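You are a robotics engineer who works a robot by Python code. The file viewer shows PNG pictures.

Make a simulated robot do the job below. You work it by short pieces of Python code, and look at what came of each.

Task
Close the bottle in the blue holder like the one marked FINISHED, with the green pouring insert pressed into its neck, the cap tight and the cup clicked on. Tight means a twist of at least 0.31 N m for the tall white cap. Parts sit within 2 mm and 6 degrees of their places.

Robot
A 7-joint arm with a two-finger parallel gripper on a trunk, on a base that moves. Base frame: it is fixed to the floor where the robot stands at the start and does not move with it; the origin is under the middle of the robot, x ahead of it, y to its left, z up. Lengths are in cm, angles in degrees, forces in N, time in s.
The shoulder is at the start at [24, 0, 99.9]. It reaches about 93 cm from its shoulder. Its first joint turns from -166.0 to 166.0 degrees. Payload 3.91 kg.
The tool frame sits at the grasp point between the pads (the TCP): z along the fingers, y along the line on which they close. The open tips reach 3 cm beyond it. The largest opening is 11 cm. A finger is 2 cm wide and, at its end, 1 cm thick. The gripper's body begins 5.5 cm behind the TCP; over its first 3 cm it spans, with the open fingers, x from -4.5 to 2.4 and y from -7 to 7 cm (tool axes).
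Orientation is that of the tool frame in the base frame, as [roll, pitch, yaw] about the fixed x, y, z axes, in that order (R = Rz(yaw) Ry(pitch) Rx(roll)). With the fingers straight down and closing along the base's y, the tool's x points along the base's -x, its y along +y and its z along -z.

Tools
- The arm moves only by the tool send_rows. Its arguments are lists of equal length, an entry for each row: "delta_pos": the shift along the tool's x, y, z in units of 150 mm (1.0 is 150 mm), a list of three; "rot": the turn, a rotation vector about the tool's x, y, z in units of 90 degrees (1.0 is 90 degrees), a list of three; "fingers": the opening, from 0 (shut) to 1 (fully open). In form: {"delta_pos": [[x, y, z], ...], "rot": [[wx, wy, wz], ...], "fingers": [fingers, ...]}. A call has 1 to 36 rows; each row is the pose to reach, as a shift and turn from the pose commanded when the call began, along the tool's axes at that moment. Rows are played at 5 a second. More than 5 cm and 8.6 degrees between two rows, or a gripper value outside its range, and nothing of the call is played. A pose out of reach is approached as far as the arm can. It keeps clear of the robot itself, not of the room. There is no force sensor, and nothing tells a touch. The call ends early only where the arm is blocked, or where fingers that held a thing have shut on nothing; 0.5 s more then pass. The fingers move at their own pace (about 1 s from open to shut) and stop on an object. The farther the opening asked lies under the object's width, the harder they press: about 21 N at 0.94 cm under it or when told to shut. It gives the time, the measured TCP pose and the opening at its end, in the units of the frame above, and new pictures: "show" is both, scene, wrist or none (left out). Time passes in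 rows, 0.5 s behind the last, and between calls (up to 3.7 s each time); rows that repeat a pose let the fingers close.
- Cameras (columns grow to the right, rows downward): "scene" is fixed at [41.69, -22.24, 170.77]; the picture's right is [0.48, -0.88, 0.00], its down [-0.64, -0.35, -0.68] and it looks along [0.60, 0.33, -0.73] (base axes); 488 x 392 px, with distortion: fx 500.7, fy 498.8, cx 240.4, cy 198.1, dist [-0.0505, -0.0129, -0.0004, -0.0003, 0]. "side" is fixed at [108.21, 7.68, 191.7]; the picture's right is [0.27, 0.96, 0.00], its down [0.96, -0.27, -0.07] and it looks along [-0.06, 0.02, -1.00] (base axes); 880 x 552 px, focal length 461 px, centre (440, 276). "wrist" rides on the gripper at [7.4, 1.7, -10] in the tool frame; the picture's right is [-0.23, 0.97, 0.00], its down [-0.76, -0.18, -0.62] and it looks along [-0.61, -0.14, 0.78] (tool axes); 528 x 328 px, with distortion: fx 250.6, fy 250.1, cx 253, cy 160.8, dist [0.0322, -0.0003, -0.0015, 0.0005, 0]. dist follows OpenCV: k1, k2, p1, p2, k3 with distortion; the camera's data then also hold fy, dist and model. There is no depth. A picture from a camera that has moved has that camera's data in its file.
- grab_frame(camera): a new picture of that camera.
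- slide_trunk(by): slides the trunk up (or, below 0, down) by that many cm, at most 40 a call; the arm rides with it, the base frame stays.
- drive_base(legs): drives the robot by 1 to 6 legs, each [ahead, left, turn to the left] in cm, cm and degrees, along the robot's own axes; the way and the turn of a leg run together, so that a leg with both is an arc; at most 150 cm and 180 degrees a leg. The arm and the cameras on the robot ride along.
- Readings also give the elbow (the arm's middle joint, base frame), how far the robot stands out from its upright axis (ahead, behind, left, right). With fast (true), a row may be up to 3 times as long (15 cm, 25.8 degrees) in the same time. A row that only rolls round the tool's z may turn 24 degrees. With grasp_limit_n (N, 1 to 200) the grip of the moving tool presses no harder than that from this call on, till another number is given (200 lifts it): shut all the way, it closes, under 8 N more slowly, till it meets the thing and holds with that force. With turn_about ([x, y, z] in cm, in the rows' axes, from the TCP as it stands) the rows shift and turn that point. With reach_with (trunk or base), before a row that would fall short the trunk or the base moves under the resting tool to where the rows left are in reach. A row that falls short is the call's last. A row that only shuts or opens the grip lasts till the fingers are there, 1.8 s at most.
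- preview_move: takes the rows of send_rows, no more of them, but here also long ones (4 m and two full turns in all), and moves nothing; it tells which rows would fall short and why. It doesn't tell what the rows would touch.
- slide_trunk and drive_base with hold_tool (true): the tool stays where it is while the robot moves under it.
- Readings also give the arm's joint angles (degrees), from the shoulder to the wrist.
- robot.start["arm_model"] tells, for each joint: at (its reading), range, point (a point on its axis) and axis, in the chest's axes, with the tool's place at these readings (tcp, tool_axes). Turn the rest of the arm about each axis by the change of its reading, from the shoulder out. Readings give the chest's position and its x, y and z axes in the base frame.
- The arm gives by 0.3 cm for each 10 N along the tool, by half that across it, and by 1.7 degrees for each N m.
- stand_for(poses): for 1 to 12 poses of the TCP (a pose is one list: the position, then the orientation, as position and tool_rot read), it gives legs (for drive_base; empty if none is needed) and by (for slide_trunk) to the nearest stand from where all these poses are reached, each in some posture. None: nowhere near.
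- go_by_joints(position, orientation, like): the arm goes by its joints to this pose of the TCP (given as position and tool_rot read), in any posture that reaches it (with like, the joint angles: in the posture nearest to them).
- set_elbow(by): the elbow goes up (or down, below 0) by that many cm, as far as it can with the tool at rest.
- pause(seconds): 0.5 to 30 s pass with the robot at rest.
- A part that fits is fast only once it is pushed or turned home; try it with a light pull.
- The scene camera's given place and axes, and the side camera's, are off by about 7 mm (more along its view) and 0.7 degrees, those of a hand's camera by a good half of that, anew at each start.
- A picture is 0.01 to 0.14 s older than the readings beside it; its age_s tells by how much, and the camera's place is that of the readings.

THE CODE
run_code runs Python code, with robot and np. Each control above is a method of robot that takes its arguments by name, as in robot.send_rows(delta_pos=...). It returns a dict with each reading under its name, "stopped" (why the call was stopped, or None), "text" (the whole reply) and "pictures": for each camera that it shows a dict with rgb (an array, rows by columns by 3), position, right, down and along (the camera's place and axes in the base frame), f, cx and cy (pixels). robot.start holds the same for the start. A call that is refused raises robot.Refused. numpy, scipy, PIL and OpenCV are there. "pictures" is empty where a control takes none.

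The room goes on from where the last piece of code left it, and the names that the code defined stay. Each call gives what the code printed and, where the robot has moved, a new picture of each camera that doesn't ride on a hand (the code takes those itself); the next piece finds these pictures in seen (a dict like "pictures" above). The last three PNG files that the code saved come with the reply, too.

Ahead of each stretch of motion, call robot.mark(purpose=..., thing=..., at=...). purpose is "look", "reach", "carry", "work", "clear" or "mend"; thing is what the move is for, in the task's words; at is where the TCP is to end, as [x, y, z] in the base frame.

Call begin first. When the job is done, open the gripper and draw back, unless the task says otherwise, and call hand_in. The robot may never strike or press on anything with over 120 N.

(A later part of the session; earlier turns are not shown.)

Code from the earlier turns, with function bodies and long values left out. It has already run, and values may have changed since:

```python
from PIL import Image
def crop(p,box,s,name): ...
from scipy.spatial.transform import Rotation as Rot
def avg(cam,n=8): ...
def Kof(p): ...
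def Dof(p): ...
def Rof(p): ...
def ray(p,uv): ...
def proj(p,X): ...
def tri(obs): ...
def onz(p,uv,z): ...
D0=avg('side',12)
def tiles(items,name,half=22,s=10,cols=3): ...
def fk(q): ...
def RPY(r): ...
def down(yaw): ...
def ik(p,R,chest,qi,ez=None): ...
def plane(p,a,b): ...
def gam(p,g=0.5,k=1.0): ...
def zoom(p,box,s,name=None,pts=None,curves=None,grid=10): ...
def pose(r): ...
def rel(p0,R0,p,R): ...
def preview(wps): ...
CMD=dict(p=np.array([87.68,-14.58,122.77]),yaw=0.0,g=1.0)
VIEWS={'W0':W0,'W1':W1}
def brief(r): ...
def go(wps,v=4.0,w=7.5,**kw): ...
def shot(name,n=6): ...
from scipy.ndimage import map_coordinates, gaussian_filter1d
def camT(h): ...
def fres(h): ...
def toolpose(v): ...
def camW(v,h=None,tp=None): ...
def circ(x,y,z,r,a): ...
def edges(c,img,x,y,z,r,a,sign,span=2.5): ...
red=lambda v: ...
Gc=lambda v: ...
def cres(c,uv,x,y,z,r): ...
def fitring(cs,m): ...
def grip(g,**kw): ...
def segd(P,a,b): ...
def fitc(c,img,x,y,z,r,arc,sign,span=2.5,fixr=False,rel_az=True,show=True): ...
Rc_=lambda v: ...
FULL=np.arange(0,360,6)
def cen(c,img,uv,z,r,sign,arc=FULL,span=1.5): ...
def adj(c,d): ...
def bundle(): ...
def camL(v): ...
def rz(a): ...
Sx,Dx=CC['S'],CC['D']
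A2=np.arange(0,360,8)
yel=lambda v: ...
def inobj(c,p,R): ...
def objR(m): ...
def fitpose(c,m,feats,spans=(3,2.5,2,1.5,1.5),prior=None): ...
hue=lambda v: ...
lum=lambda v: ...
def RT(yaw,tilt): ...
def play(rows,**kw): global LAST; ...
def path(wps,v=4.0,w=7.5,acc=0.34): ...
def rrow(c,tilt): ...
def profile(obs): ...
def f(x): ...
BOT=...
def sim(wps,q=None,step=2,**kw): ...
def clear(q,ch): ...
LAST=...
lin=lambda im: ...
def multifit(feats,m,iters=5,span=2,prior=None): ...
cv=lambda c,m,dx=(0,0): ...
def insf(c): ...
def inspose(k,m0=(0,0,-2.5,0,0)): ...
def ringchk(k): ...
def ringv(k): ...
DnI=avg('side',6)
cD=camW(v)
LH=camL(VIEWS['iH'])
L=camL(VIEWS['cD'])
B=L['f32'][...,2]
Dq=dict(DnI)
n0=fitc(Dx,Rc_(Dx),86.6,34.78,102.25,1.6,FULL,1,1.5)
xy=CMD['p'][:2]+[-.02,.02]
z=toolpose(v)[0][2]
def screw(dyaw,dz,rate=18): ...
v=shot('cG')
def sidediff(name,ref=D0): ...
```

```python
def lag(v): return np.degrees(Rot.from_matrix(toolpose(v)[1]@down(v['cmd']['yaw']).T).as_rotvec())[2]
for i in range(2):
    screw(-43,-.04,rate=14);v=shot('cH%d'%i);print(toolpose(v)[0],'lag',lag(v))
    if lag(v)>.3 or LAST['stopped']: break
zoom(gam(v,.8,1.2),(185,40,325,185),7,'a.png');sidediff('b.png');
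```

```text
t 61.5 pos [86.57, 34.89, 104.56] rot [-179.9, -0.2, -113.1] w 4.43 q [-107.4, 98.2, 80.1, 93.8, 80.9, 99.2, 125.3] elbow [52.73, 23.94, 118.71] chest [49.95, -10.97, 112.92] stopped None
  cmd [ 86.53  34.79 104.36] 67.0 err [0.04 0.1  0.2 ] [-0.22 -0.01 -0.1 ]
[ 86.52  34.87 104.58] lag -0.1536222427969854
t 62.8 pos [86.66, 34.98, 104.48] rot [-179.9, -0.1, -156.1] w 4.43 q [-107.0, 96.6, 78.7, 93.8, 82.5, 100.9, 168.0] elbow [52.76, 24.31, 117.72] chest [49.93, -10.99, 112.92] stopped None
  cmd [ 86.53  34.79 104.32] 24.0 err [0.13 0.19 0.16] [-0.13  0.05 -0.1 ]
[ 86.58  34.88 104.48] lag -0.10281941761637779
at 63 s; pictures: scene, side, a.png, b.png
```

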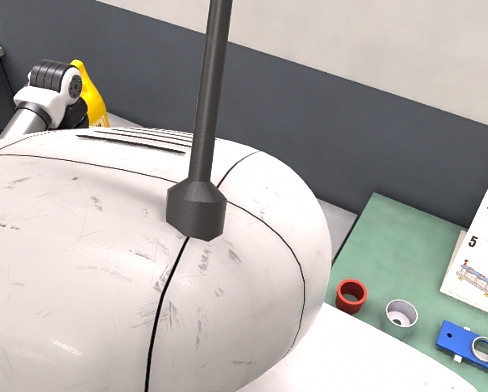

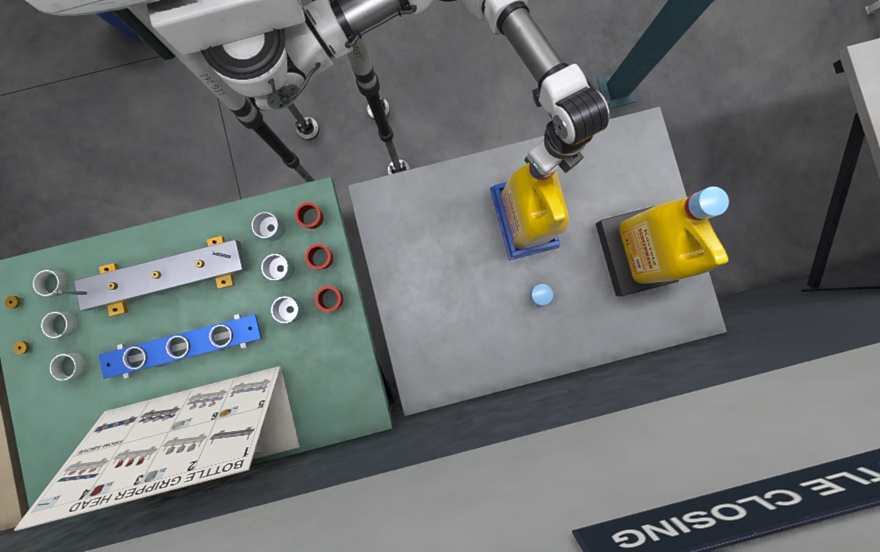

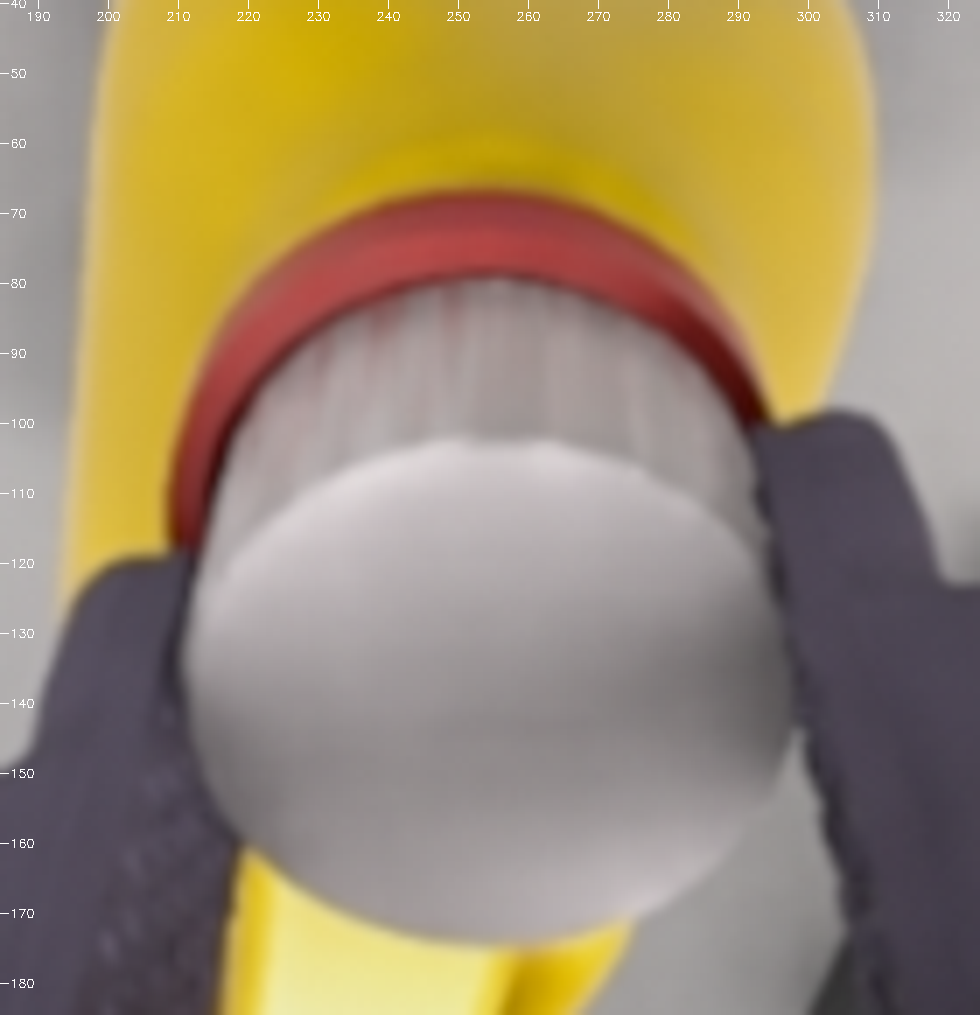

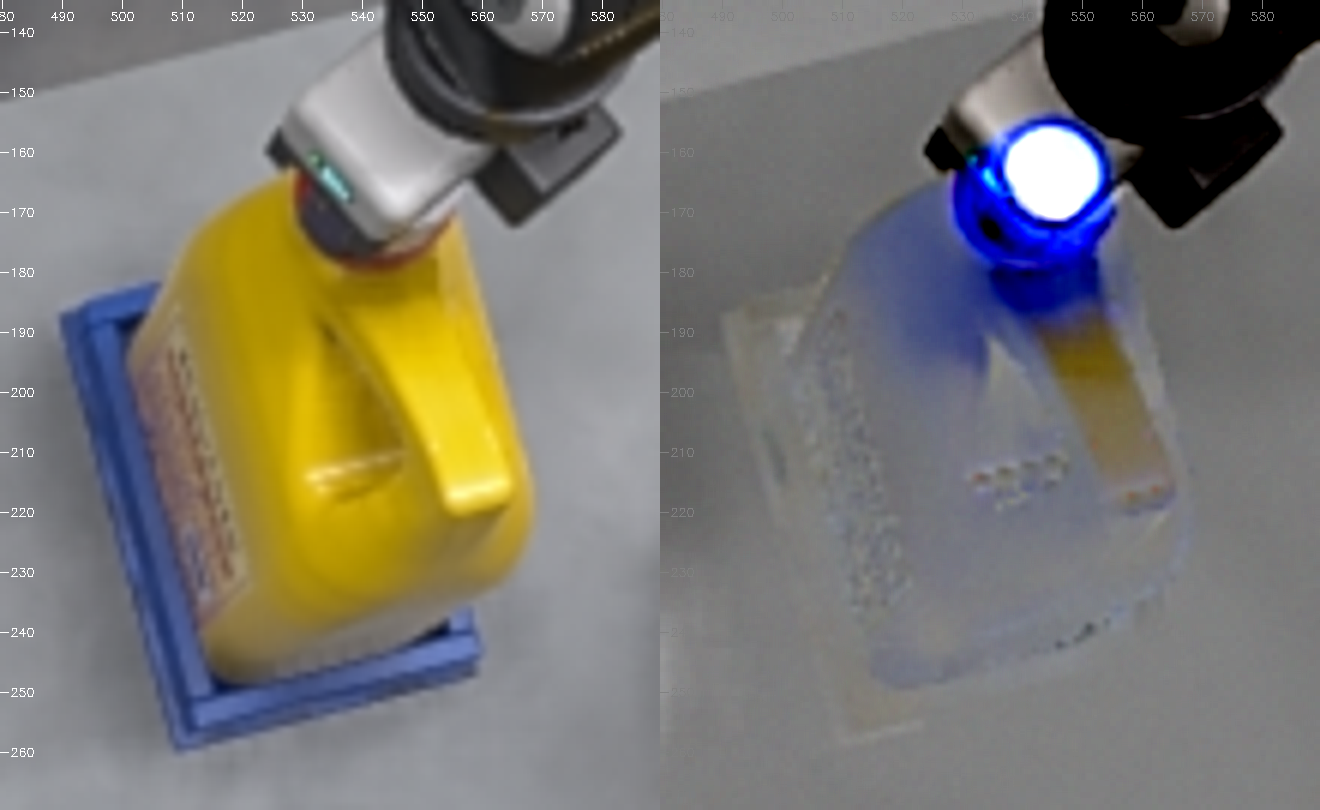

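```python
xy=np.array([86.55,34.85])
play([[*xy,104.45,24,.53]]*2+[[*xy,104.45,y,.53] for y in (24,32,50,73,96,119,142,165,186,199,204)])
v=shot('cI');print('lag free',lag(v),toolpose(v)[0])
grip(0);v=shot('cJ');print('lag gripped',lag(v),toolpose(v)[0])
if 4.3<LAST['gripper_width']<4.6:
    for i in range(4):
        screw(-44,-.06,rate=14);v=shot('cK%d'%i);print(toolpose(v)[0],'lag',lag(v))
        if lag(v)>.15 or LAST['stopped']: break
Image.fromarray(np.hstack([zoom(gam(VIEWS['cJ'],.8,1.2),(195,50,315,185),6),zoom(gam(v,.8,1.2),(195,50,315,185),6)])).save('a.png');sidediff('b.png');
```

```text
t 65.7 pos [86.5, 34.89, 104.46] rot [179.9, 0.3, 24.1] w 5.83 q [-108.1, 106.2, 87.6, 93.5, 73.4, 91.6, -10.0] elbow [52.87, 22.84, 123.01] chest [49.93, -10.98, 112.92] stopped None
  cmd [ 86.55  34.85 104.45] 204.0 err [-0.05  0.04  0.01] [-0.21  0.23  0.1 ]
lag free 0.08034614384132487 [ 86.5   34.84 104.52]
t 66.8 pos [86.57, 34.81, 104.52] rot [179.9, 0.2, 24.1] w 4.44 q [-108.1, 106.2, 87.5, 93.6, 73.4, 91.4, -10.1] elbow [52.58, 23.2, 123.23] chest [49.95, -11.0, 112.92] stopped None
  cmd [ 86.55  34.85 104.45] 204.0 err [ 0.02 -0.04  0.07] [-0.17  0.14  0.1 ]
lag gripped 0.09451324456101852 [ 86.53  34.82 104.54]
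t 68.2 pos [86.57, 34.77, 104.47] rot [179.8, 0.1, -19.9] w 4.44 q [-107.9, 103.2, 84.8, 93.7, 76.3, 94.4, 33.1] elbow [52.33, 23.34, 121.42] chest [49.94, -11.0, 112.92] stopped None
  cmd [ 86.55  34.85 104.39] 160.0 err [ 0.02 -0.08  0.08] [-0.15  0.16  0.1 ]
[ 86.54  34.85 104.52] lag 0.05554370385398667
t 69.5 pos [86.6, 34.79, 104.42] rot [179.7, -0.1, -63.7] w 4.44 q [-107.6, 100.7, 82.6, 93.8, 78.7, 96.8, 76.2] elbow [52.81, 23.73, 119.93] chest [49.93, -11.01, 112.92] stopped None
  cmd [ 86.55  34.85 104.33] 116.0 err [ 0.05 -0.06  0.09] [-0.22  0.23  0.3 ]
[ 86.57  34.77 104.45] lag 0.22942084510409896
at 69 s; pictures: scene, side, a.png, b.png
```

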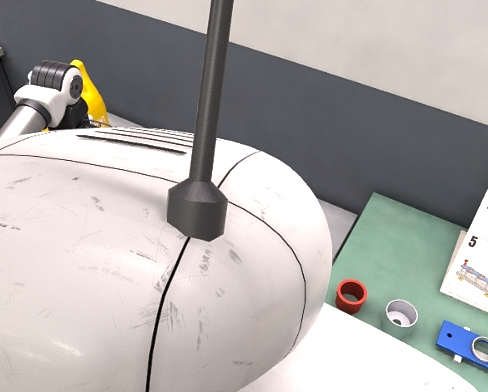

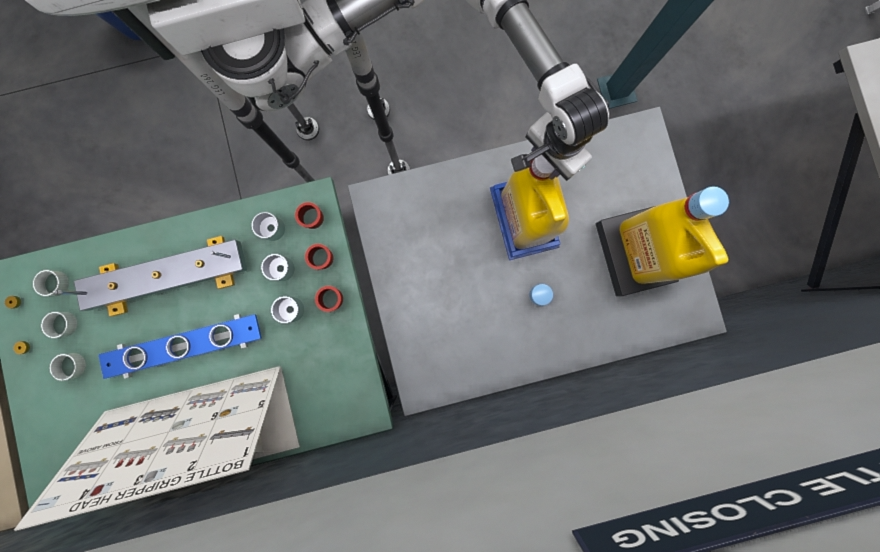

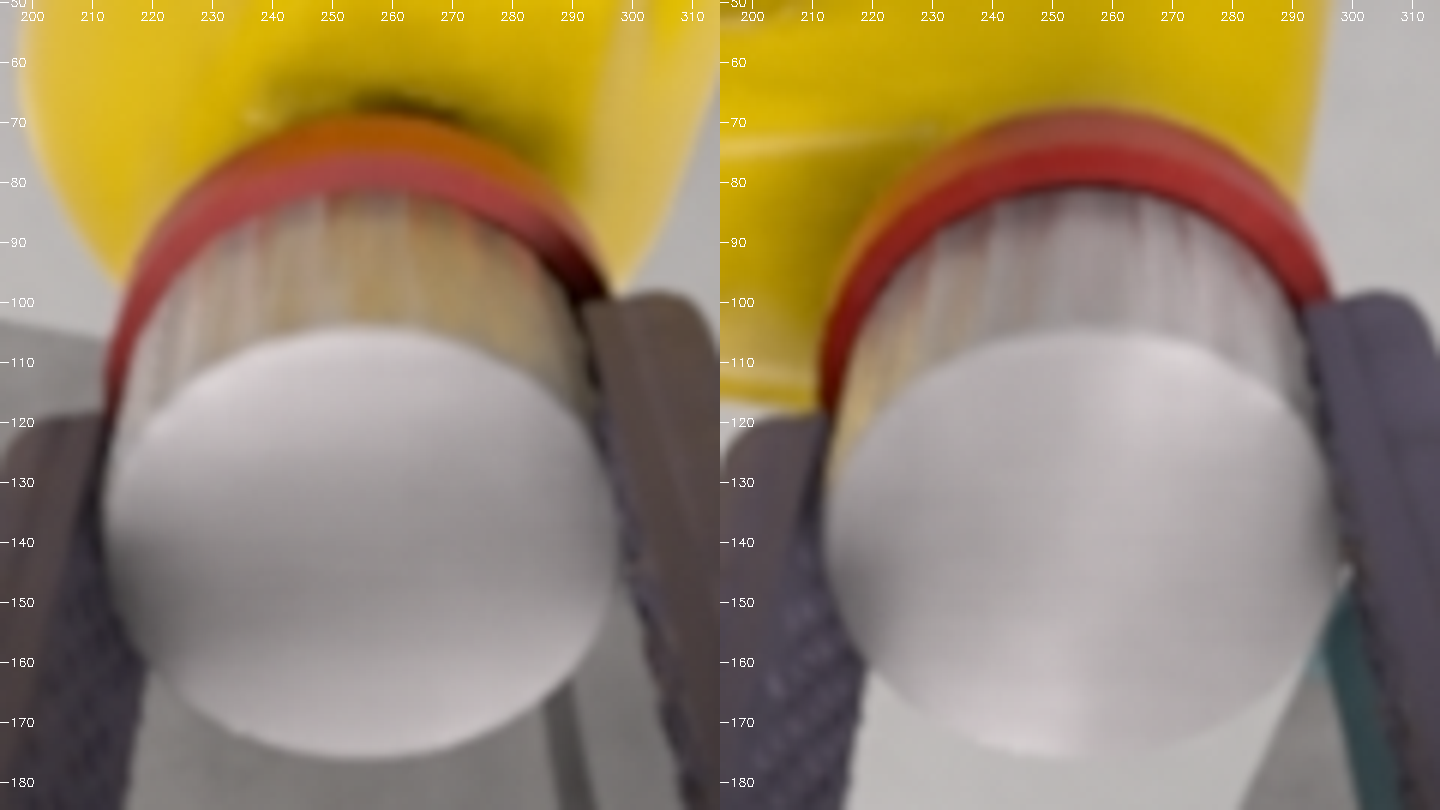

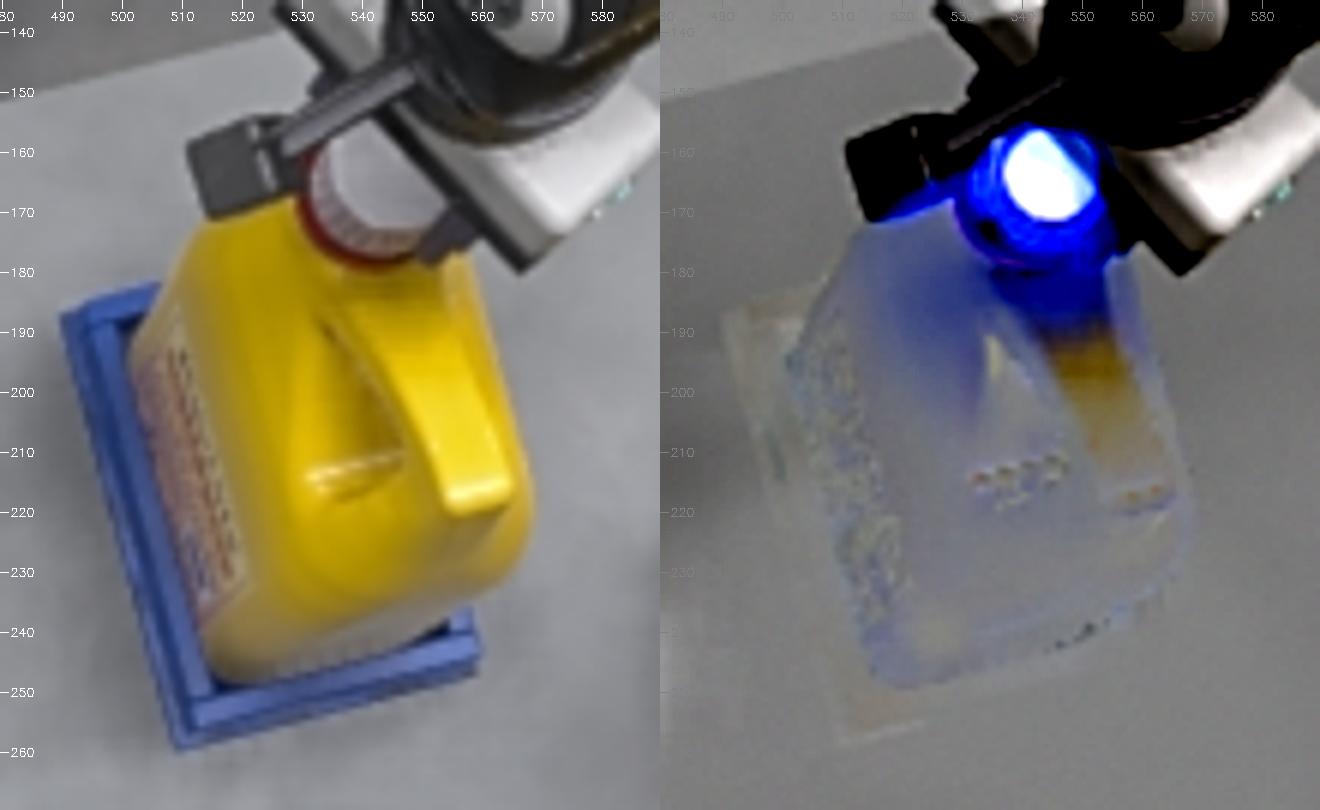

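```python
screw(-20,-.02,rate=9);v=shot('cL');print(toolpose(v)[0],'lag',lag(v))
def unwrap(k):
    L=camL(VIEWS[k]);a=np.arange(115,225,.25);rows=[]
    for z in np.arange(-1.2,-3.8,-.03):
        u=proj(L,circ(0.03,0,z,2.27,a));rows.append(map_coordinates(lum(L),[u[:,1],u[:,0]],order=3))
    im=np.array(rows);im=im/gaussian_filter1d(im,40,axis=1);return np.clip(128+900*(im-1),0,255).astype(np.uint8)
def ribs(ks,name):
    im=np.vstack([unwrap(k) for k in ks]);Image.fromarray(im).resize((im.shape[1]*2,im.shape[0]*2)).save(name)
ribs(['cJ','cK0','cK1','cL'],'a.png');sidediff('b.png');
```

```text
t 70.5 pos [86.58, 34.78, 104.4] rot [179.7, 0.0, -83.7] w 4.44 q [-107.5, 99.7, 81.7, 93.9, 79.7, 97.8, 95.9] elbow [52.59, 23.63, 119.57] chest [49.94, -11.01, 112.92] stopped None
  cmd [ 86.55  34.85 104.31] 96.0 err [ 0.03 -0.07  0.09] [-0.03  0.3   0.3 ]
[ 86.52  34.83 104.4 ] lag 0.35116974510012133
at 71 s; pictures: scene, side, a.png, b.png
```

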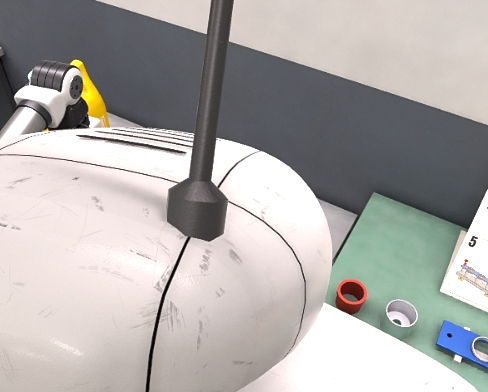

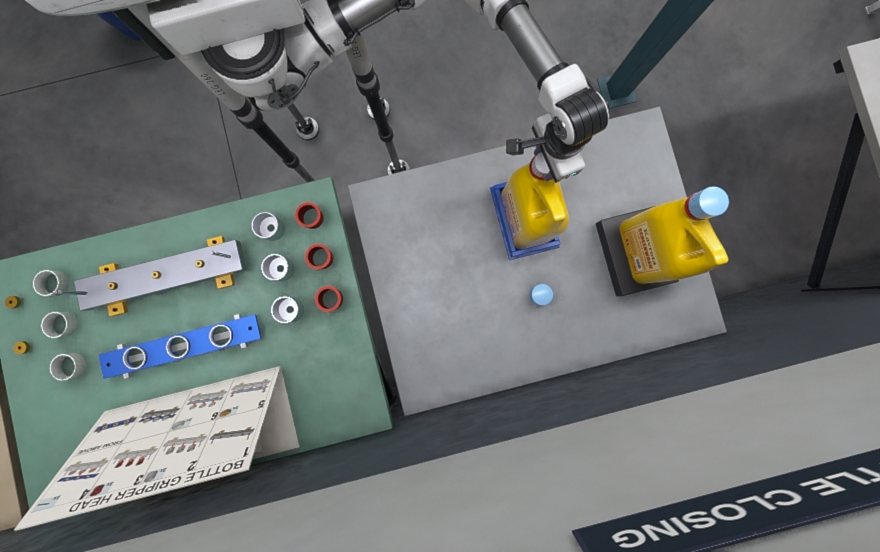

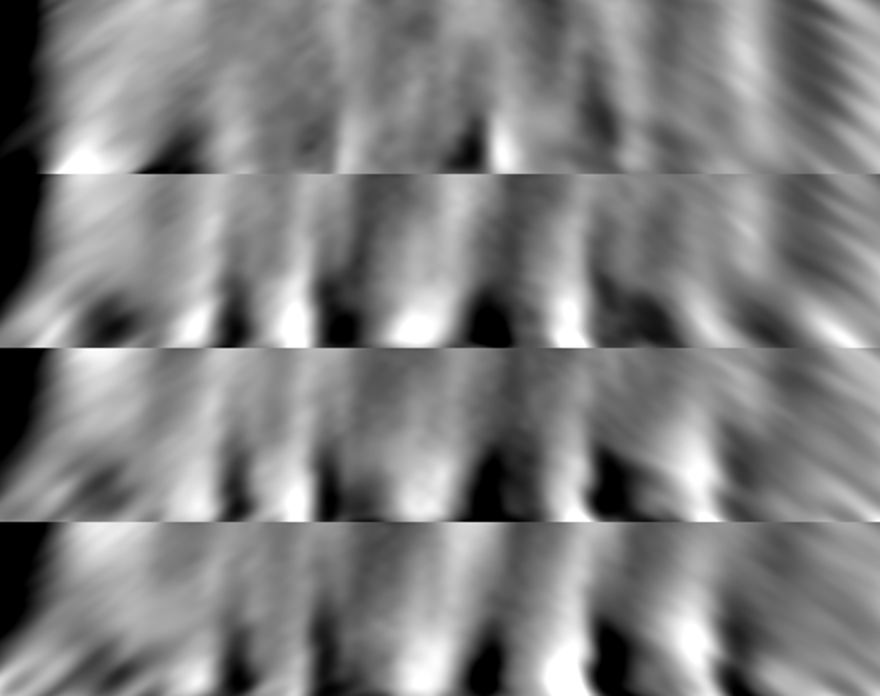

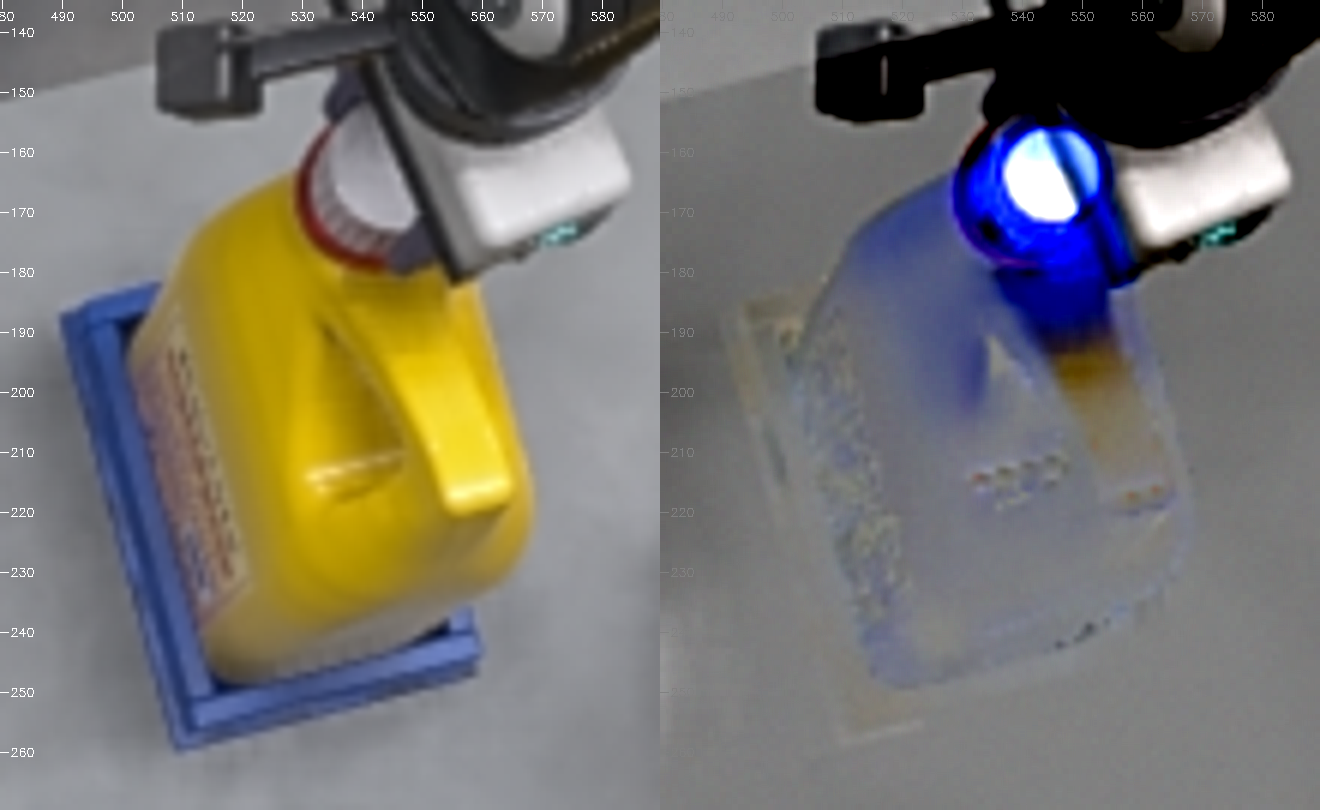

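```python
ks=['cK1','cL']
for i in range(2):
    screw(-34,-.04,rate=11);v=shot('cM%d'%i);ks.append('cM%d'%i);print(toolpose(v)[0],'lag',lag(v))
    if lag(v)>.55 or LAST['stopped']: break
ribs(ks,'a.png');sidediff('b.png');
```

```text
t 71.9 pos [86.52, 34.85, 104.32] rot [180.0, 0.2, -116.4] w 4.52 q [-107.5, 98.1, 80.2, 94.0, 81.3, 98.8, 128.6] elbow [52.34, 24.23, 118.56] chest [49.94, -10.97, 112.92] stopped None
  cmd [ 86.55  34.85 104.27] 62.0 err [-0.03  0.    0.05] [ 0.18 -0.09  1.6 ]
[ 86.52  34.96 104.37] lag 1.5360757278426116
at 72 s; pictures: scene, side, a.png, b.png
```

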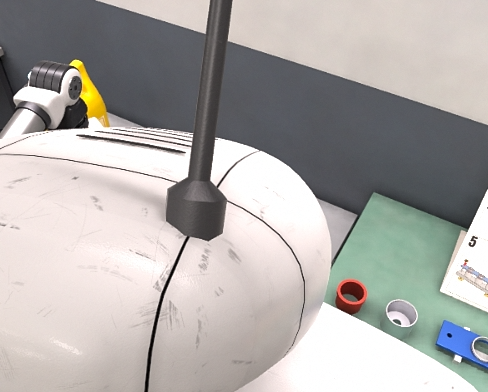

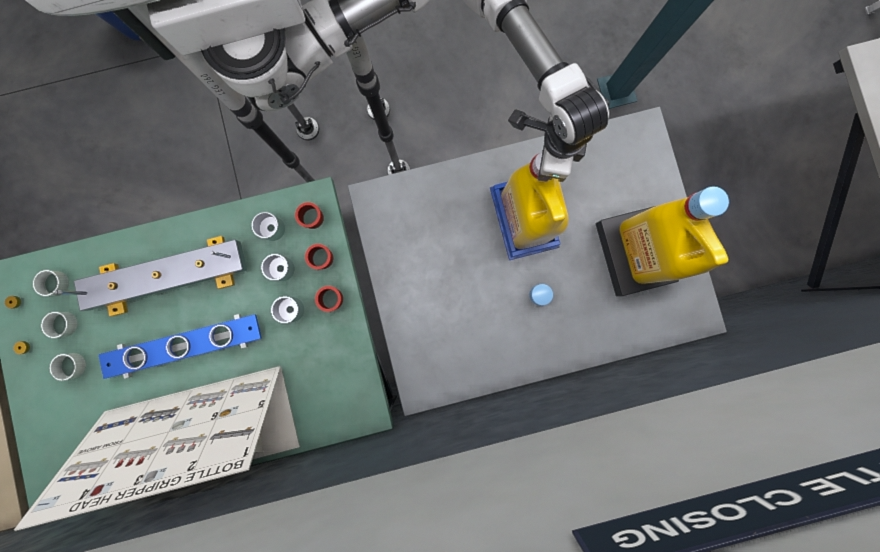

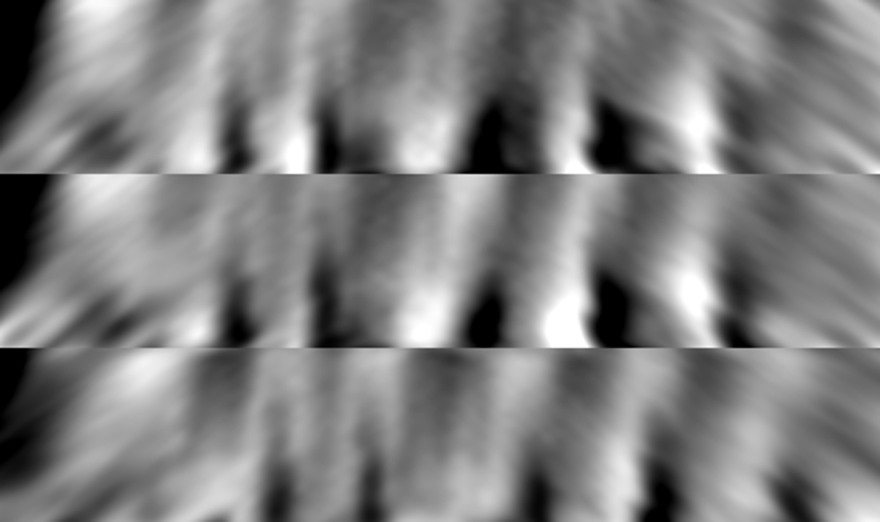

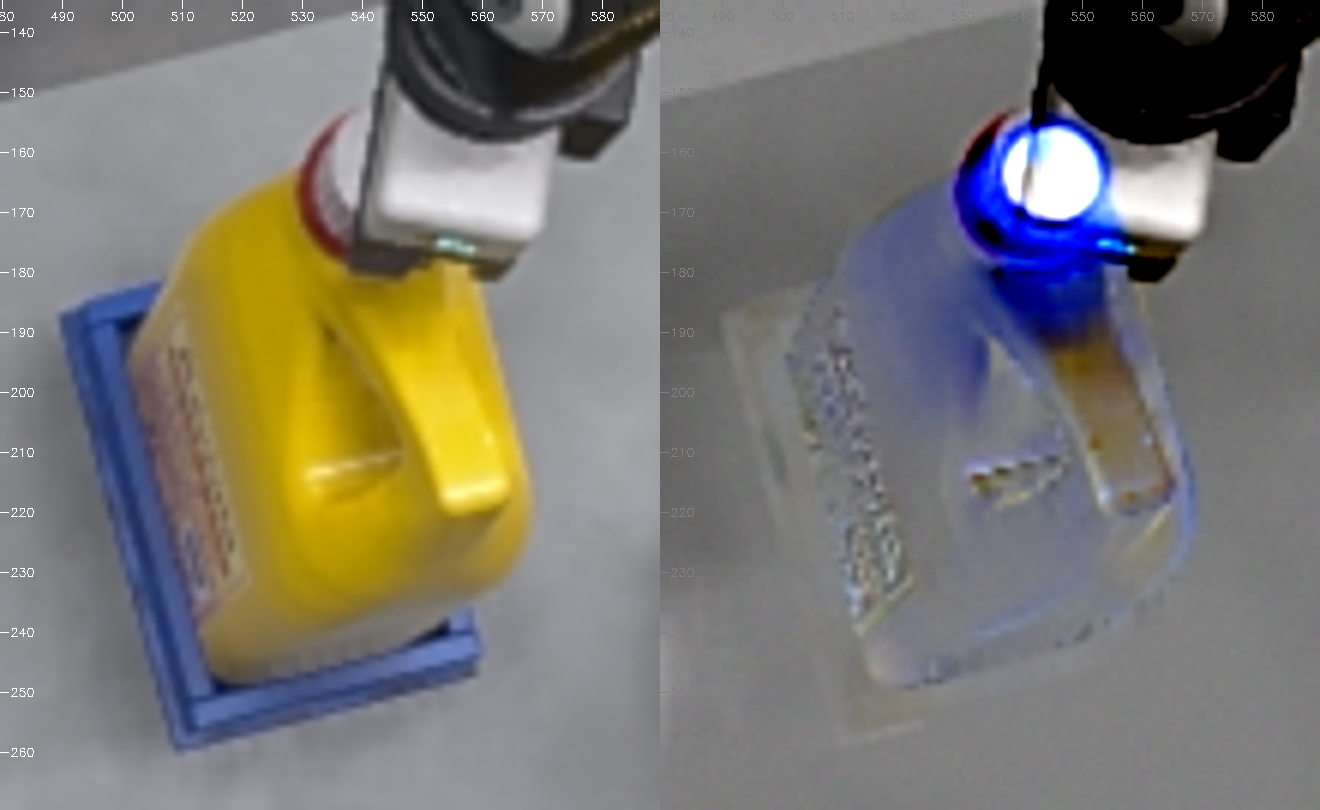

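```python
BOT=np.vstack([BOT,[[86.6,32.5,103.5],[84.3,34.8,103.5]]])
wp=[(87.2,34,109.5,62,.6),(97,29,111,60,.62),(109.5,31,104,58,.62),(111.85,32.65,92,58,.62),(111.85,32.65,76.5,58,.62)]
q=sim(wp,step=2)
ch=np.array(LAST['chest position'])
for z in [92,84,76.5]:
    for ez in [105,109,113,125]:
        qq,e,el=ik(np.array([111.85,32.65,z]),down(58),ch,q,ez);print(z,qq.round(0),round(e,2),el.round(0),clear(qq,ch))
print(preview([(w[:3],down(w[3])) for w in wp])['text'])
c=camW(VIEWS['nG']);print('handle end',tri([(c,(221,177)),(Dx,(563.7,218))]),tri([(c,(206,172)),(Dx,(554.3,220))]))
```

```text
[ 86.6  34.8 105.6  62.    0.2   0. ] [-107.   99.   79.   93.   80.  100.  130.] 0.0 [ 53.  24. 119.] clear (36.9, 21.8)
[ 89.1  32.5 110.3  61.7   0.6   0. ] [-103.  103.   76.   91.   76.  103.  127.] 0.0 [ 55.  24. 122.] clear (36.1, 25.6)
[ 96.2  29.1 111.   60.1   0.6   0. ] [-93. 104.  78.  87.  76. 103. 123.] 0.0 [ 62.  24. 123.] clear (31.7, 25.4)
[103.7  29.7 109.   58.8   0.6   0. ] [-81. 103.  82.  73.  79. 101. 127.] 0.0 [ 69.  23. 122.] clear (26.6, 22.7)
[109.5  31.  103.9  58.    0.6   0. ] [-70.  99.  86.  60.  84.  98. 132.] 0.0 [ 75.  21. 119.] clear (22.4, 19.1)
[111.5  32.3  96.4  58.    0.6   0. ] [-67.  94.  90.  54.  87.  92. 135.] 0.0 [ 77.  21. 115.] clear (19.1, 14.8)
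[111.8  32.6  88.5  58.    0.6   0. ] [-66.  88.  93.  52.  90.  86. 136.] 0.0 [ 78.  20. 111.] clear (16.7, 9.2)
[111.8  32.6  80.5  58.    0.6   0. ] [-64.  82.  95.  47.  93.  80. 138.] 0.0 [ 79.  19. 107.] clear (15.4, 5.9)
[111.8  32.6  76.5  58.    0.6   0. ] [-62.  78.  96.  43.  93.  77. 140.] 0.0 [ 80.  18. 105.] clear (15.5, 6.7)
92 [-62.  75.  59.  52. 121. 104. 140.] 0.0 [ 79.  19. 106.] (15.4, 9.8)
92 [-65.  83.  76.  52. 104.  97. 137.] 0.0 [ 78.  20. 109.] (15.8, 10.6)
92 [-66.  90.  91.  52.  89.  89. 136.] 0.0 [ 78.  20. 113.] (17.6, 11.7)
92 [-55. 111. 144.  52.  36.  68. 147.] 0.01 [ 82.  16. 123.] (26.2, 15.1)
84 [-64.  77.  78.  50. 108.  90. 138.] 0.0 [ 78.  19. 105.] (15.2, 6.3)
84 [-65.  84.  94.  50.  92.  83. 137.] 0.0 [ 78.  20. 109.] (15.8, 6.7)
84 [-63.  92. 111.  50.  75.  75. 138.] 0.0 [ 79.  20. 113.] (17.4, 7.6)
84 [-53. 104. 147.  50.  37.  62. 147.] 0.03 [ 83.  16. 119.] (22.4, 9.9)
76.5 [-62.  78.  95.  43.  95.  78. 140.] 0.0 [ 80.  18. 105.] (15.5, 6.8)
76.5 [-60.  85. 115.  43.  74.  70. 141.] 0.0 [ 81.  18. 109.] (16.1, 6.6)
76.5 [-55.  92. 137.  43.  51.  62. 145.] 0.01 [ 83.  17. 112.] (17.9, 7.2)
76.5 [-52.  95. 147.  43.  39.  59. 148.] 0.06 [ 84.  16. 113.] (19.0, 7.6)
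every row is in reach
handle end (array([ 98.01,  35.62, 101.8 ]), [np.float64(0.24955602462904158), np.float64(0.24955602462902834)]) (array([ 97.94,  33.81, 102.05]), [np.float64(0.4021640780102867), np.float64(0.40216407801030535)])
at 72 s; pictures: scene, side
```

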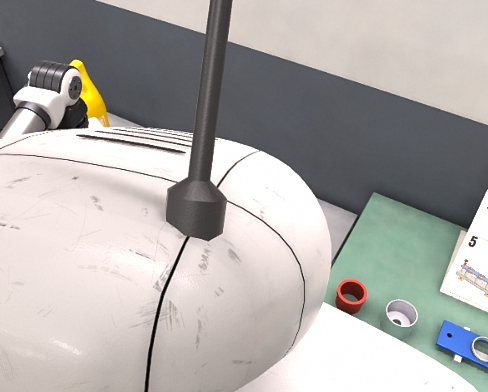

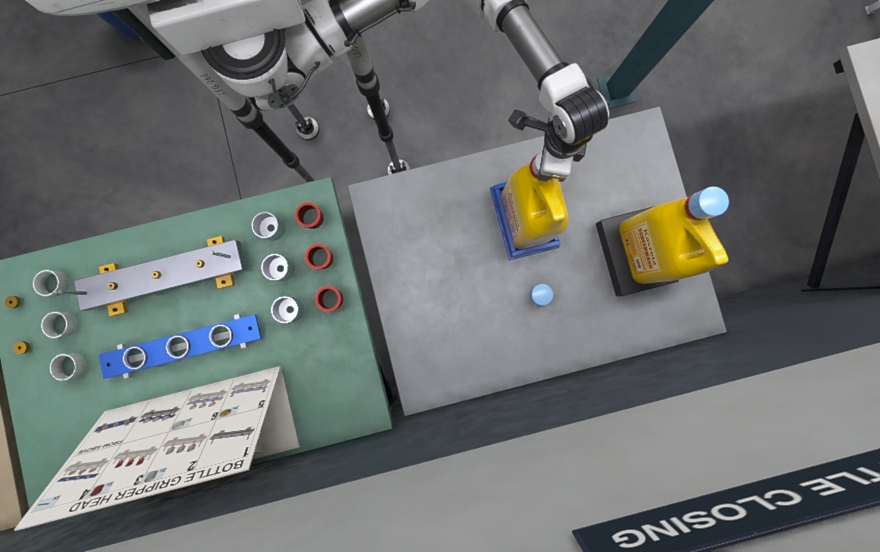

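```python
BOT=np.vstack([BOT,[[98.3,33.2,z] for z in (96,98,100,102)],[[99,31.5,95.5]]])
def clear(q,ch):
    pp=fk(q)[2]+ch;return tuple(float(round(segd(BOT,a,b),1)) for a,b in ((pp[1],pp[3]),(pp[3],pp[4]),(pp[4],pp[5])))
wp=[(87.2,34,109.5,62,.6),(97,29,111,60,.62),(109.5,29.5,104,58,.62),(111.85,30.5,92,58,.62),(111.85,32,82.5,58,.62),(111.85,32.65,79.5,58,.62),(111.85,32.65,76.5,58,.62)]
q=sim(wp,step=1)
```

```text
[ 86.6  34.8 105.6  62.    0.2   0. ] [-107.   99.   79.   93.   80.  100.  130.] 0.0 [ 53.  24. 119.] clear (36.9, 28.5, 21.9)
[ 86.8  34.4 108.3  62.    0.5   0. ] [-106.  101.   77.   92.   78.  102.  130.] 0.0 [ 53.  24. 121.] clear (37.1, 29.5, 24.2)
[ 89.1  32.5 110.3  61.7   0.6   0. ] [-103.  103.   76.   91.   76.  103.  127.] 0.0 [ 55.  24. 122.] clear (36.1, 29.3, 25.7)
[ 92.5  30.4 110.8  60.9   0.6   0. ] [-99. 104.  77.  90.  76. 103. 124.] 0.0 [ 58.  24. 122.] clear (34.1, 27.9, 25.8)
[ 96.2  29.1 111.   60.2   0.6   0. ] [-93. 104.  78.  87.  76. 103. 123.] 0.0 [ 62.  24. 123.] clear (31.7, 26.5, 25.5)
[100.1  29.  110.5  59.4   0.6   0. ] [-87. 104.  79.  81.  77. 102. 124.] 0.0 [ 65.  23. 122.] clear (29.1, 24.7, 24.4)
[103.8  29.1 109.   58.8   0.6   0. ] [-81. 103.  82.  74.  79. 101. 126.] 0.0 [ 69.  23. 122.] clear (26.6, 22.8, 22.6)
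[107.1  29.3 106.8  58.3   0.6   0. ] [-75. 102.  84.  68.  81. 100. 128.] 0.0 [ 72.  22. 121.] clear (24.4, 20.7, 20.7)
[109.6  29.5 103.8  58.    0.6   0. ] [-71.  99.  86.  63.  83.  98. 129.] 0.0 [ 75.  21. 119.] clear (22.4, 18.6, 18.6)
[110.8  29.8 100.   58.    0.6   0. ] [-69.  97.  88.  61.  85.  95. 130.] 0.0 [ 76.  21. 117.] clear (20.7, 16.2, 16.2)
[111.5  30.1  96.2  58.    0.6   0. ] [-68.  94.  90.  59.  87.  92. 131.] 0.0 [ 77.  21. 115.] clear (19.1, 13.8, 13.8)
[111.8  30.5  92.2  58.    0.6   0. ] [-68.  91.  92.  58.  89.  89. 132.] 0.0 [ 77.  21. 113.] clear (17.8, 11.5, 11.5)
[111.8  31.   88.3  58.    0.6   0. ] [-67.  88.  93.  56.  90.  86. 133.] 0.0 [ 77.  21. 111.] clear (16.7, 9.4, 8.9)
[111.8  31.7  84.4  58.    0.6   0. ] [-66.  85.  95.  53.  92.  83. 135.] 0.0 [ 78.  20. 109.] clear (15.8, 7.8, 6.3)
[111.8  32.5  80.5  58.    0.6   0. ] [-64.  82.  96.  47.  92.  80. 138.] 0.0 [ 79.  19. 107.] clear (15.4, 7.0, 4.5)
[111.8  32.6  77.8  58.    0.6   0. ] [-63.  79.  96.  44.  93.  78. 139.] 0.0 [ 79.  19. 106.] clear (15.4, 7.0, 4.7)
[111.8  32.6  76.5  58.    0.6   0. ] [-62.  78.  96.  43.  93.  77. 140.] 0.0 [ 80.  18. 105.] clear (15.5, 7.3, 4.7)
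at 72 s; pictures: none, as the robot has not moved
```

```python
for z in [84,80,76.5]:
    for ez in [100,105,109,112,125]:
        qq,e,el=ik(np.array([111.85,32.65,z]),down(58),ch,q,ez);print(z,qq.round(0),round(e,2),el.round(0),clear(qq,ch))
qq,e,el=ik(np.array([111.85,31,90]),down(58),ch,q,122)
print('from high elbow',qq.round(0),el)
for p in [(111.85,31.7,85),(111.85,32.3,82),(111.85,32.65,79.5),(111.85,32.65,76.5)]:
    qq,e,el=ik(np.array(p),down(58),ch,qq);print(p,qq.round(0),round(e,2),el.round(0),clear(qq,ch))
```

```text
84 [-60.  67.  54.  50. 131.  99. 143.] 0.0 [ 79.  17. 101.] (16.2, 8.8, 5.5)
84 [-64.  77.  78.  50. 108.  90. 138.] 0.0 [ 78.  19. 105.] (15.2, 6.7, 5.0)
84 [-65.  84.  94.  50.  92.  83. 137.] 0.0 [ 78.  20. 109.] (15.8, 7.6, 5.7)
84 [-64.  90. 107.  50.  79.  77. 138.] 0.0 [ 79.  20. 112.] (17.0, 9.2, 6.7)
84 [-53. 104. 147.  50.  37.  62. 147.] 0.03 [ 83.  16. 119.] (22.4, 16.4, 10.0)
80 [-61.  68.  62.  47. 125.  93. 143.] 0.0 [ 79.  17. 101.] (16.1, 9.0, 5.3)
80 [-64.  77.  87.  47. 102.  84. 139.] 0.0 [ 79.  19. 105.] (15.3, 6.7, 4.5)
80 [-63.  85. 104.  47.  84.  76. 139.] 0.0 [ 79.  19. 109.] (15.8, 7.6, 4.7)
80 [-61.  90. 118.  47.  69.  70. 140.] 0.0 [ 80.  19. 112.] (17.0, 9.4, 5.5)
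80 [-53.  99. 147.  47.  38.  60. 148.] 0.04 [ 83.  17. 116.] (20.5, 14.2, 7.8)
76.5 [-60.  68.  69.  43. 120.  87. 143.] 0.0 [ 80.  17. 101.] (16.2, 8.5, 4.2)
76.5 [-62.  78.  95.  43.  95.  78. 140.] 0.0 [ 80.  18. 105.] (15.5, 7.3, 4.8)
76.5 [-60.  85. 115.  43.  74.  70. 141.] 0.0 [ 81.  18. 109.] (16.1, 8.3, 4.9)
76.5 [-56.  91. 131.  43.  57.  64. 144.] 0.0 [ 82.  18. 111.] (17.3, 10.3, 5.6)
76.5 [-52.  95. 147.  43.  39.  59. 148.] 0.06 [ 84.  16. 113.] (19.0, 12.7, 6.7)
from high elbow [-60. 107. 130.  56.  51.  69. 139.] [ 79.78  18.12 121.2 ]
(111.85, 31.7, 85) [-59. 102. 132.  53.  53.  66. 141.] 0.0 [ 81.  18. 118.] (21.1, 14.7, 10.0)
(111.85, 32.3, 82) [-58.  98. 133.  49.  53.  65. 142.] 0.0 [ 81.  18. 116.] (19.5, 12.8, 7.9)
(111.85, 32.65, 79.5) [-57.  95. 133.  46.  54.  65. 143.] 0.0 [ 82.  18. 114.] (18.4, 11.5, 6.5)
(111.85, 32.65, 76.5) [-56.  91. 134.  43.  54.  63. 144.] 0.0 [ 82.  17. 111.] (17.6, 10.6, 5.8)
at 72 s; pictures: none, as the robot has not moved
```

```python
robot.mark(purpose='clear',thing='tall white cap',at=[86.8,34.5,108])
play([[*xy,104.35,63.5,.56]]*3)
assert LAST['gripper_width']>5.5
robot.mark(purpose='reach',thing='cup',at=[111.85,32.65,76.7])
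go([(87.2,34,109.5,63,.62),(97,29.5,111,61,.63),(109.5,31,104,58,.63),(111.85,32.4,90,58,.63)])
print(clear(np.array(LAST['joint angles']),np.array(LAST['chest position'])))
r=robot.set_elbow(by=8);LAST=r;brief(r);print(clear(np.array(LAST['joint angles']),np.array(LAST['chest position'])))
v=shot('uA');uA=camW(v);print(toolpose(v)[0])
crop(gam(v,.8,1.1),(0,0,528,328),2,'a.png');DnC=sidediff('b.png');
```

```text
t 72.5 pos [86.64, 34.93, 104.42] rot [-179.9, 0.1, -116.4] w 6.17 q [-107.4, 98.1, 80.3, 94.0, 81.2, 98.9, 128.5] elbow [52.54, 23.77, 118.37] chest [49.93, -11.0, 112.92] stopped None
  cmd [ 86.55  34.85 104.35] 63.5 err [0.09 0.08 0.07] [ 0.04 -0.13  0.1 ]
t 75.8 pos [111.85, 32.43, 90.01] rot [-179.8, 0.1, -121.8] w 6.99 q [-66.1, 90.4, 95.2, 52.6, 86.3, 85.9, 135.6] elbow [77.48, 20.75, 112.59] chest [49.95, -10.97, 112.87] stopped None
  cmd [111.85  32.4   90.  ] 58.0 err [0.   0.03 0.01] [-0.02 -0.22  0.2 ]
(17.5, 10.6, 10.1)
t 77.2 pos [111.84, 32.46, 90.01] rot [-179.8, 0.1, -121.8] w 6.99 q [-59.8, 105.4, 130.0, 52.6, 51.3, 70.6, 141.6] elbow [80.19, 18.17, 120.33] chest [49.98, -10.97, 113.01] stopped None
(23.1, 17.4, 13.2)
[111.87  32.46  90.04]
at 77 s; pictures: scene, side, a.png, b.png
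```

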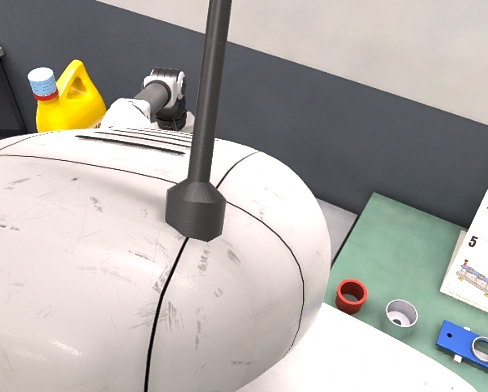

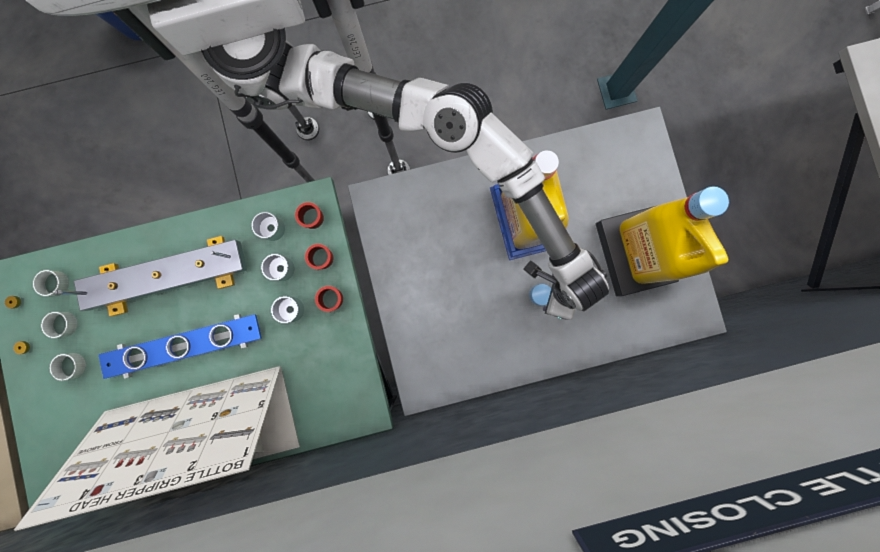

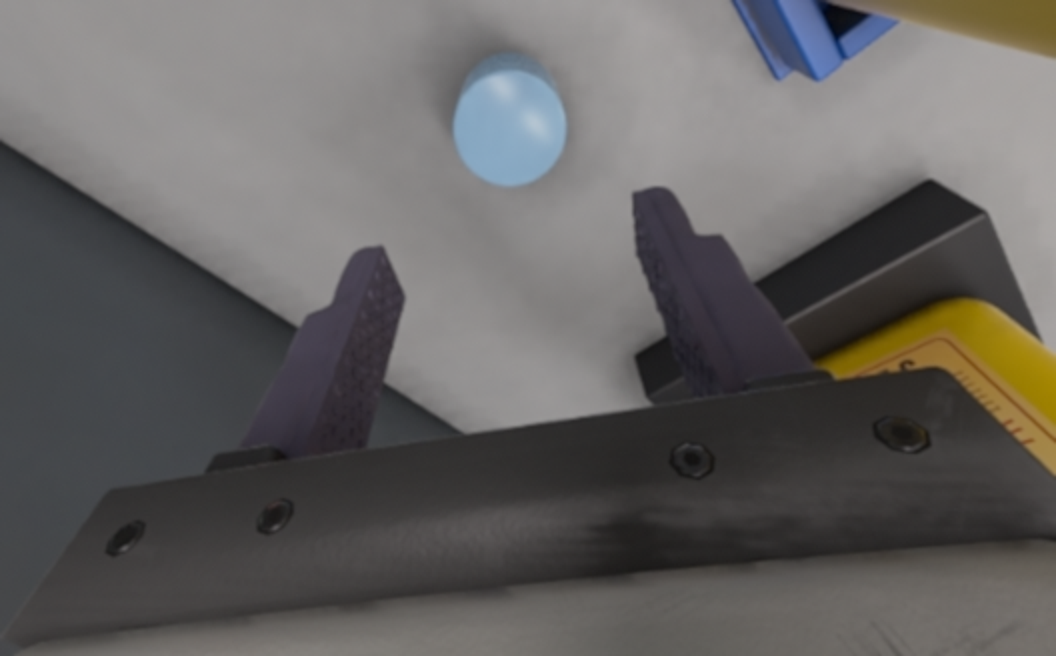

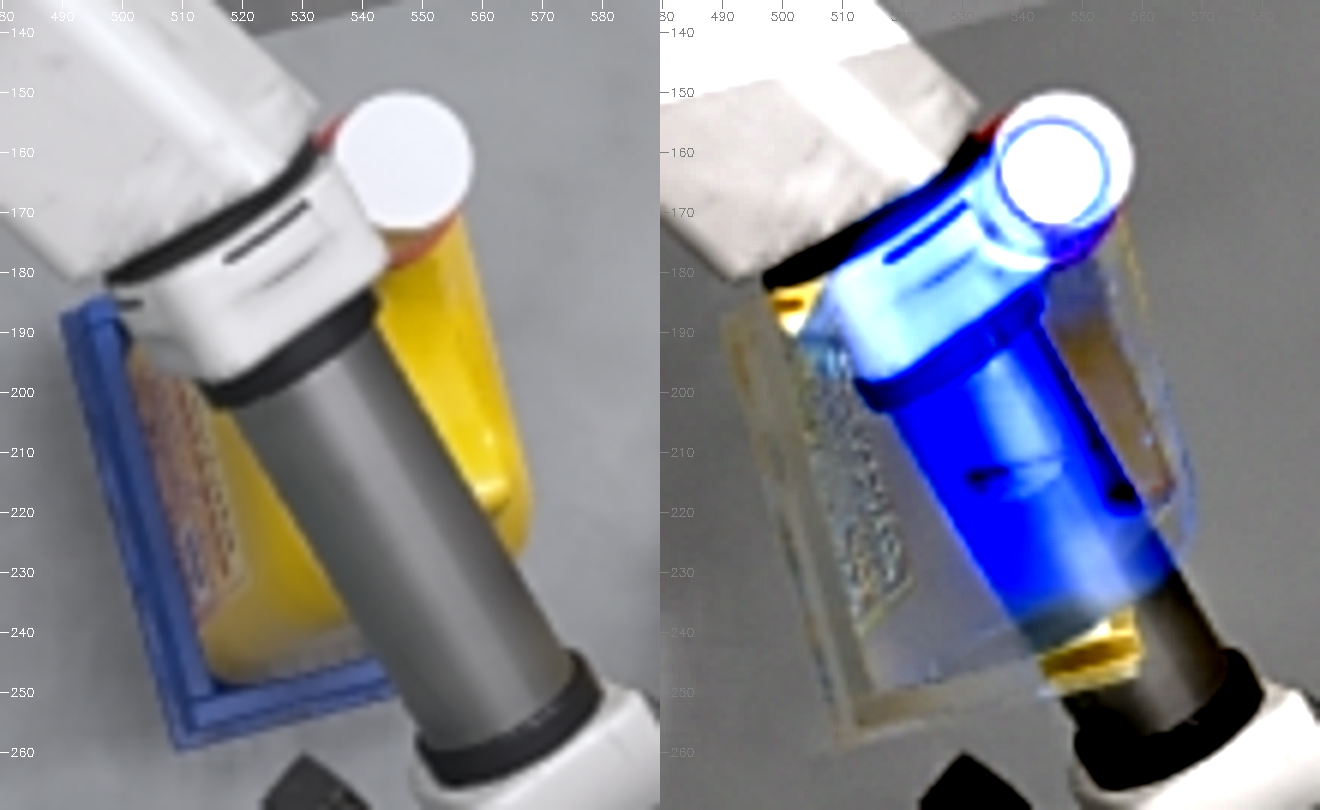

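```python
Bc=lambda v:v['f32'][...,2]
X=onz(uA,(254.5,63.5),75.6);mu=fitc(uA,lin(Bc(uA)),X[0],X[1],75.6,2.66,FULL,-1)
assert np.hypot(mu[0]-111.85,mu[1]-32.65)<.6
go([(mu[0]-.02,mu[1]-.05,76.7,58,.63)],v=3);print(clear(np.array(LAST['joint angles']),np.array(LAST['chest position'])))
v=shot('uB');uB=camW(v);print(toolpose(v)[0])
for z in (75.4,75.6,75.8):
    X=onz(uB,(255,139),z);m=fitc(uB,lin(Bc(uB)),X[0],X[1],z,2.66,np.r_[np.arange(-70,71,5),np.arange(120,241,5)],0,4)
zoom(gam(uB,.8,1.2),(180,55,330,195),7,'a.png',curves=[proj(uB,circ(mu[0],mu[1],z,mu[2],A2)) for z in (75.6,72.0)]);sidediff('b.png');
```

```text
circle [112.164, 32.752, 2.633] z 75.6 sd 0.15 n 60 / 60
t 79.1 pos [112.08, 32.84, 76.61] rot [-179.8, 0.0, -121.9] w 6.99 q [-57.3, 88.5, 124.2, 41.3, 63.7, 66.9, 143.0] elbow [82.05, 17.35, 109.85] chest [50.05, -10.96, 112.78] stopped None
  cmd [112.14  32.7   76.7 ] 58.0 err [-0.06  0.14 -0.09] [-0.11 -0.17  0.1 ]
(16.7, 9.7, 5.5)
[112.15  32.78  76.67]
circle [112.142, 32.809, 2.662] z 75.4 sd 1.06 n 54 / 54
circle [112.049, 32.711, 2.613] z 75.6 sd 1.06 n 54 / 54
circle [111.955, 32.613, 2.565] z 75.8 sd 1.06 n 54 / 54
at 79 s; pictures: scene, side, a.png, b.png
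```

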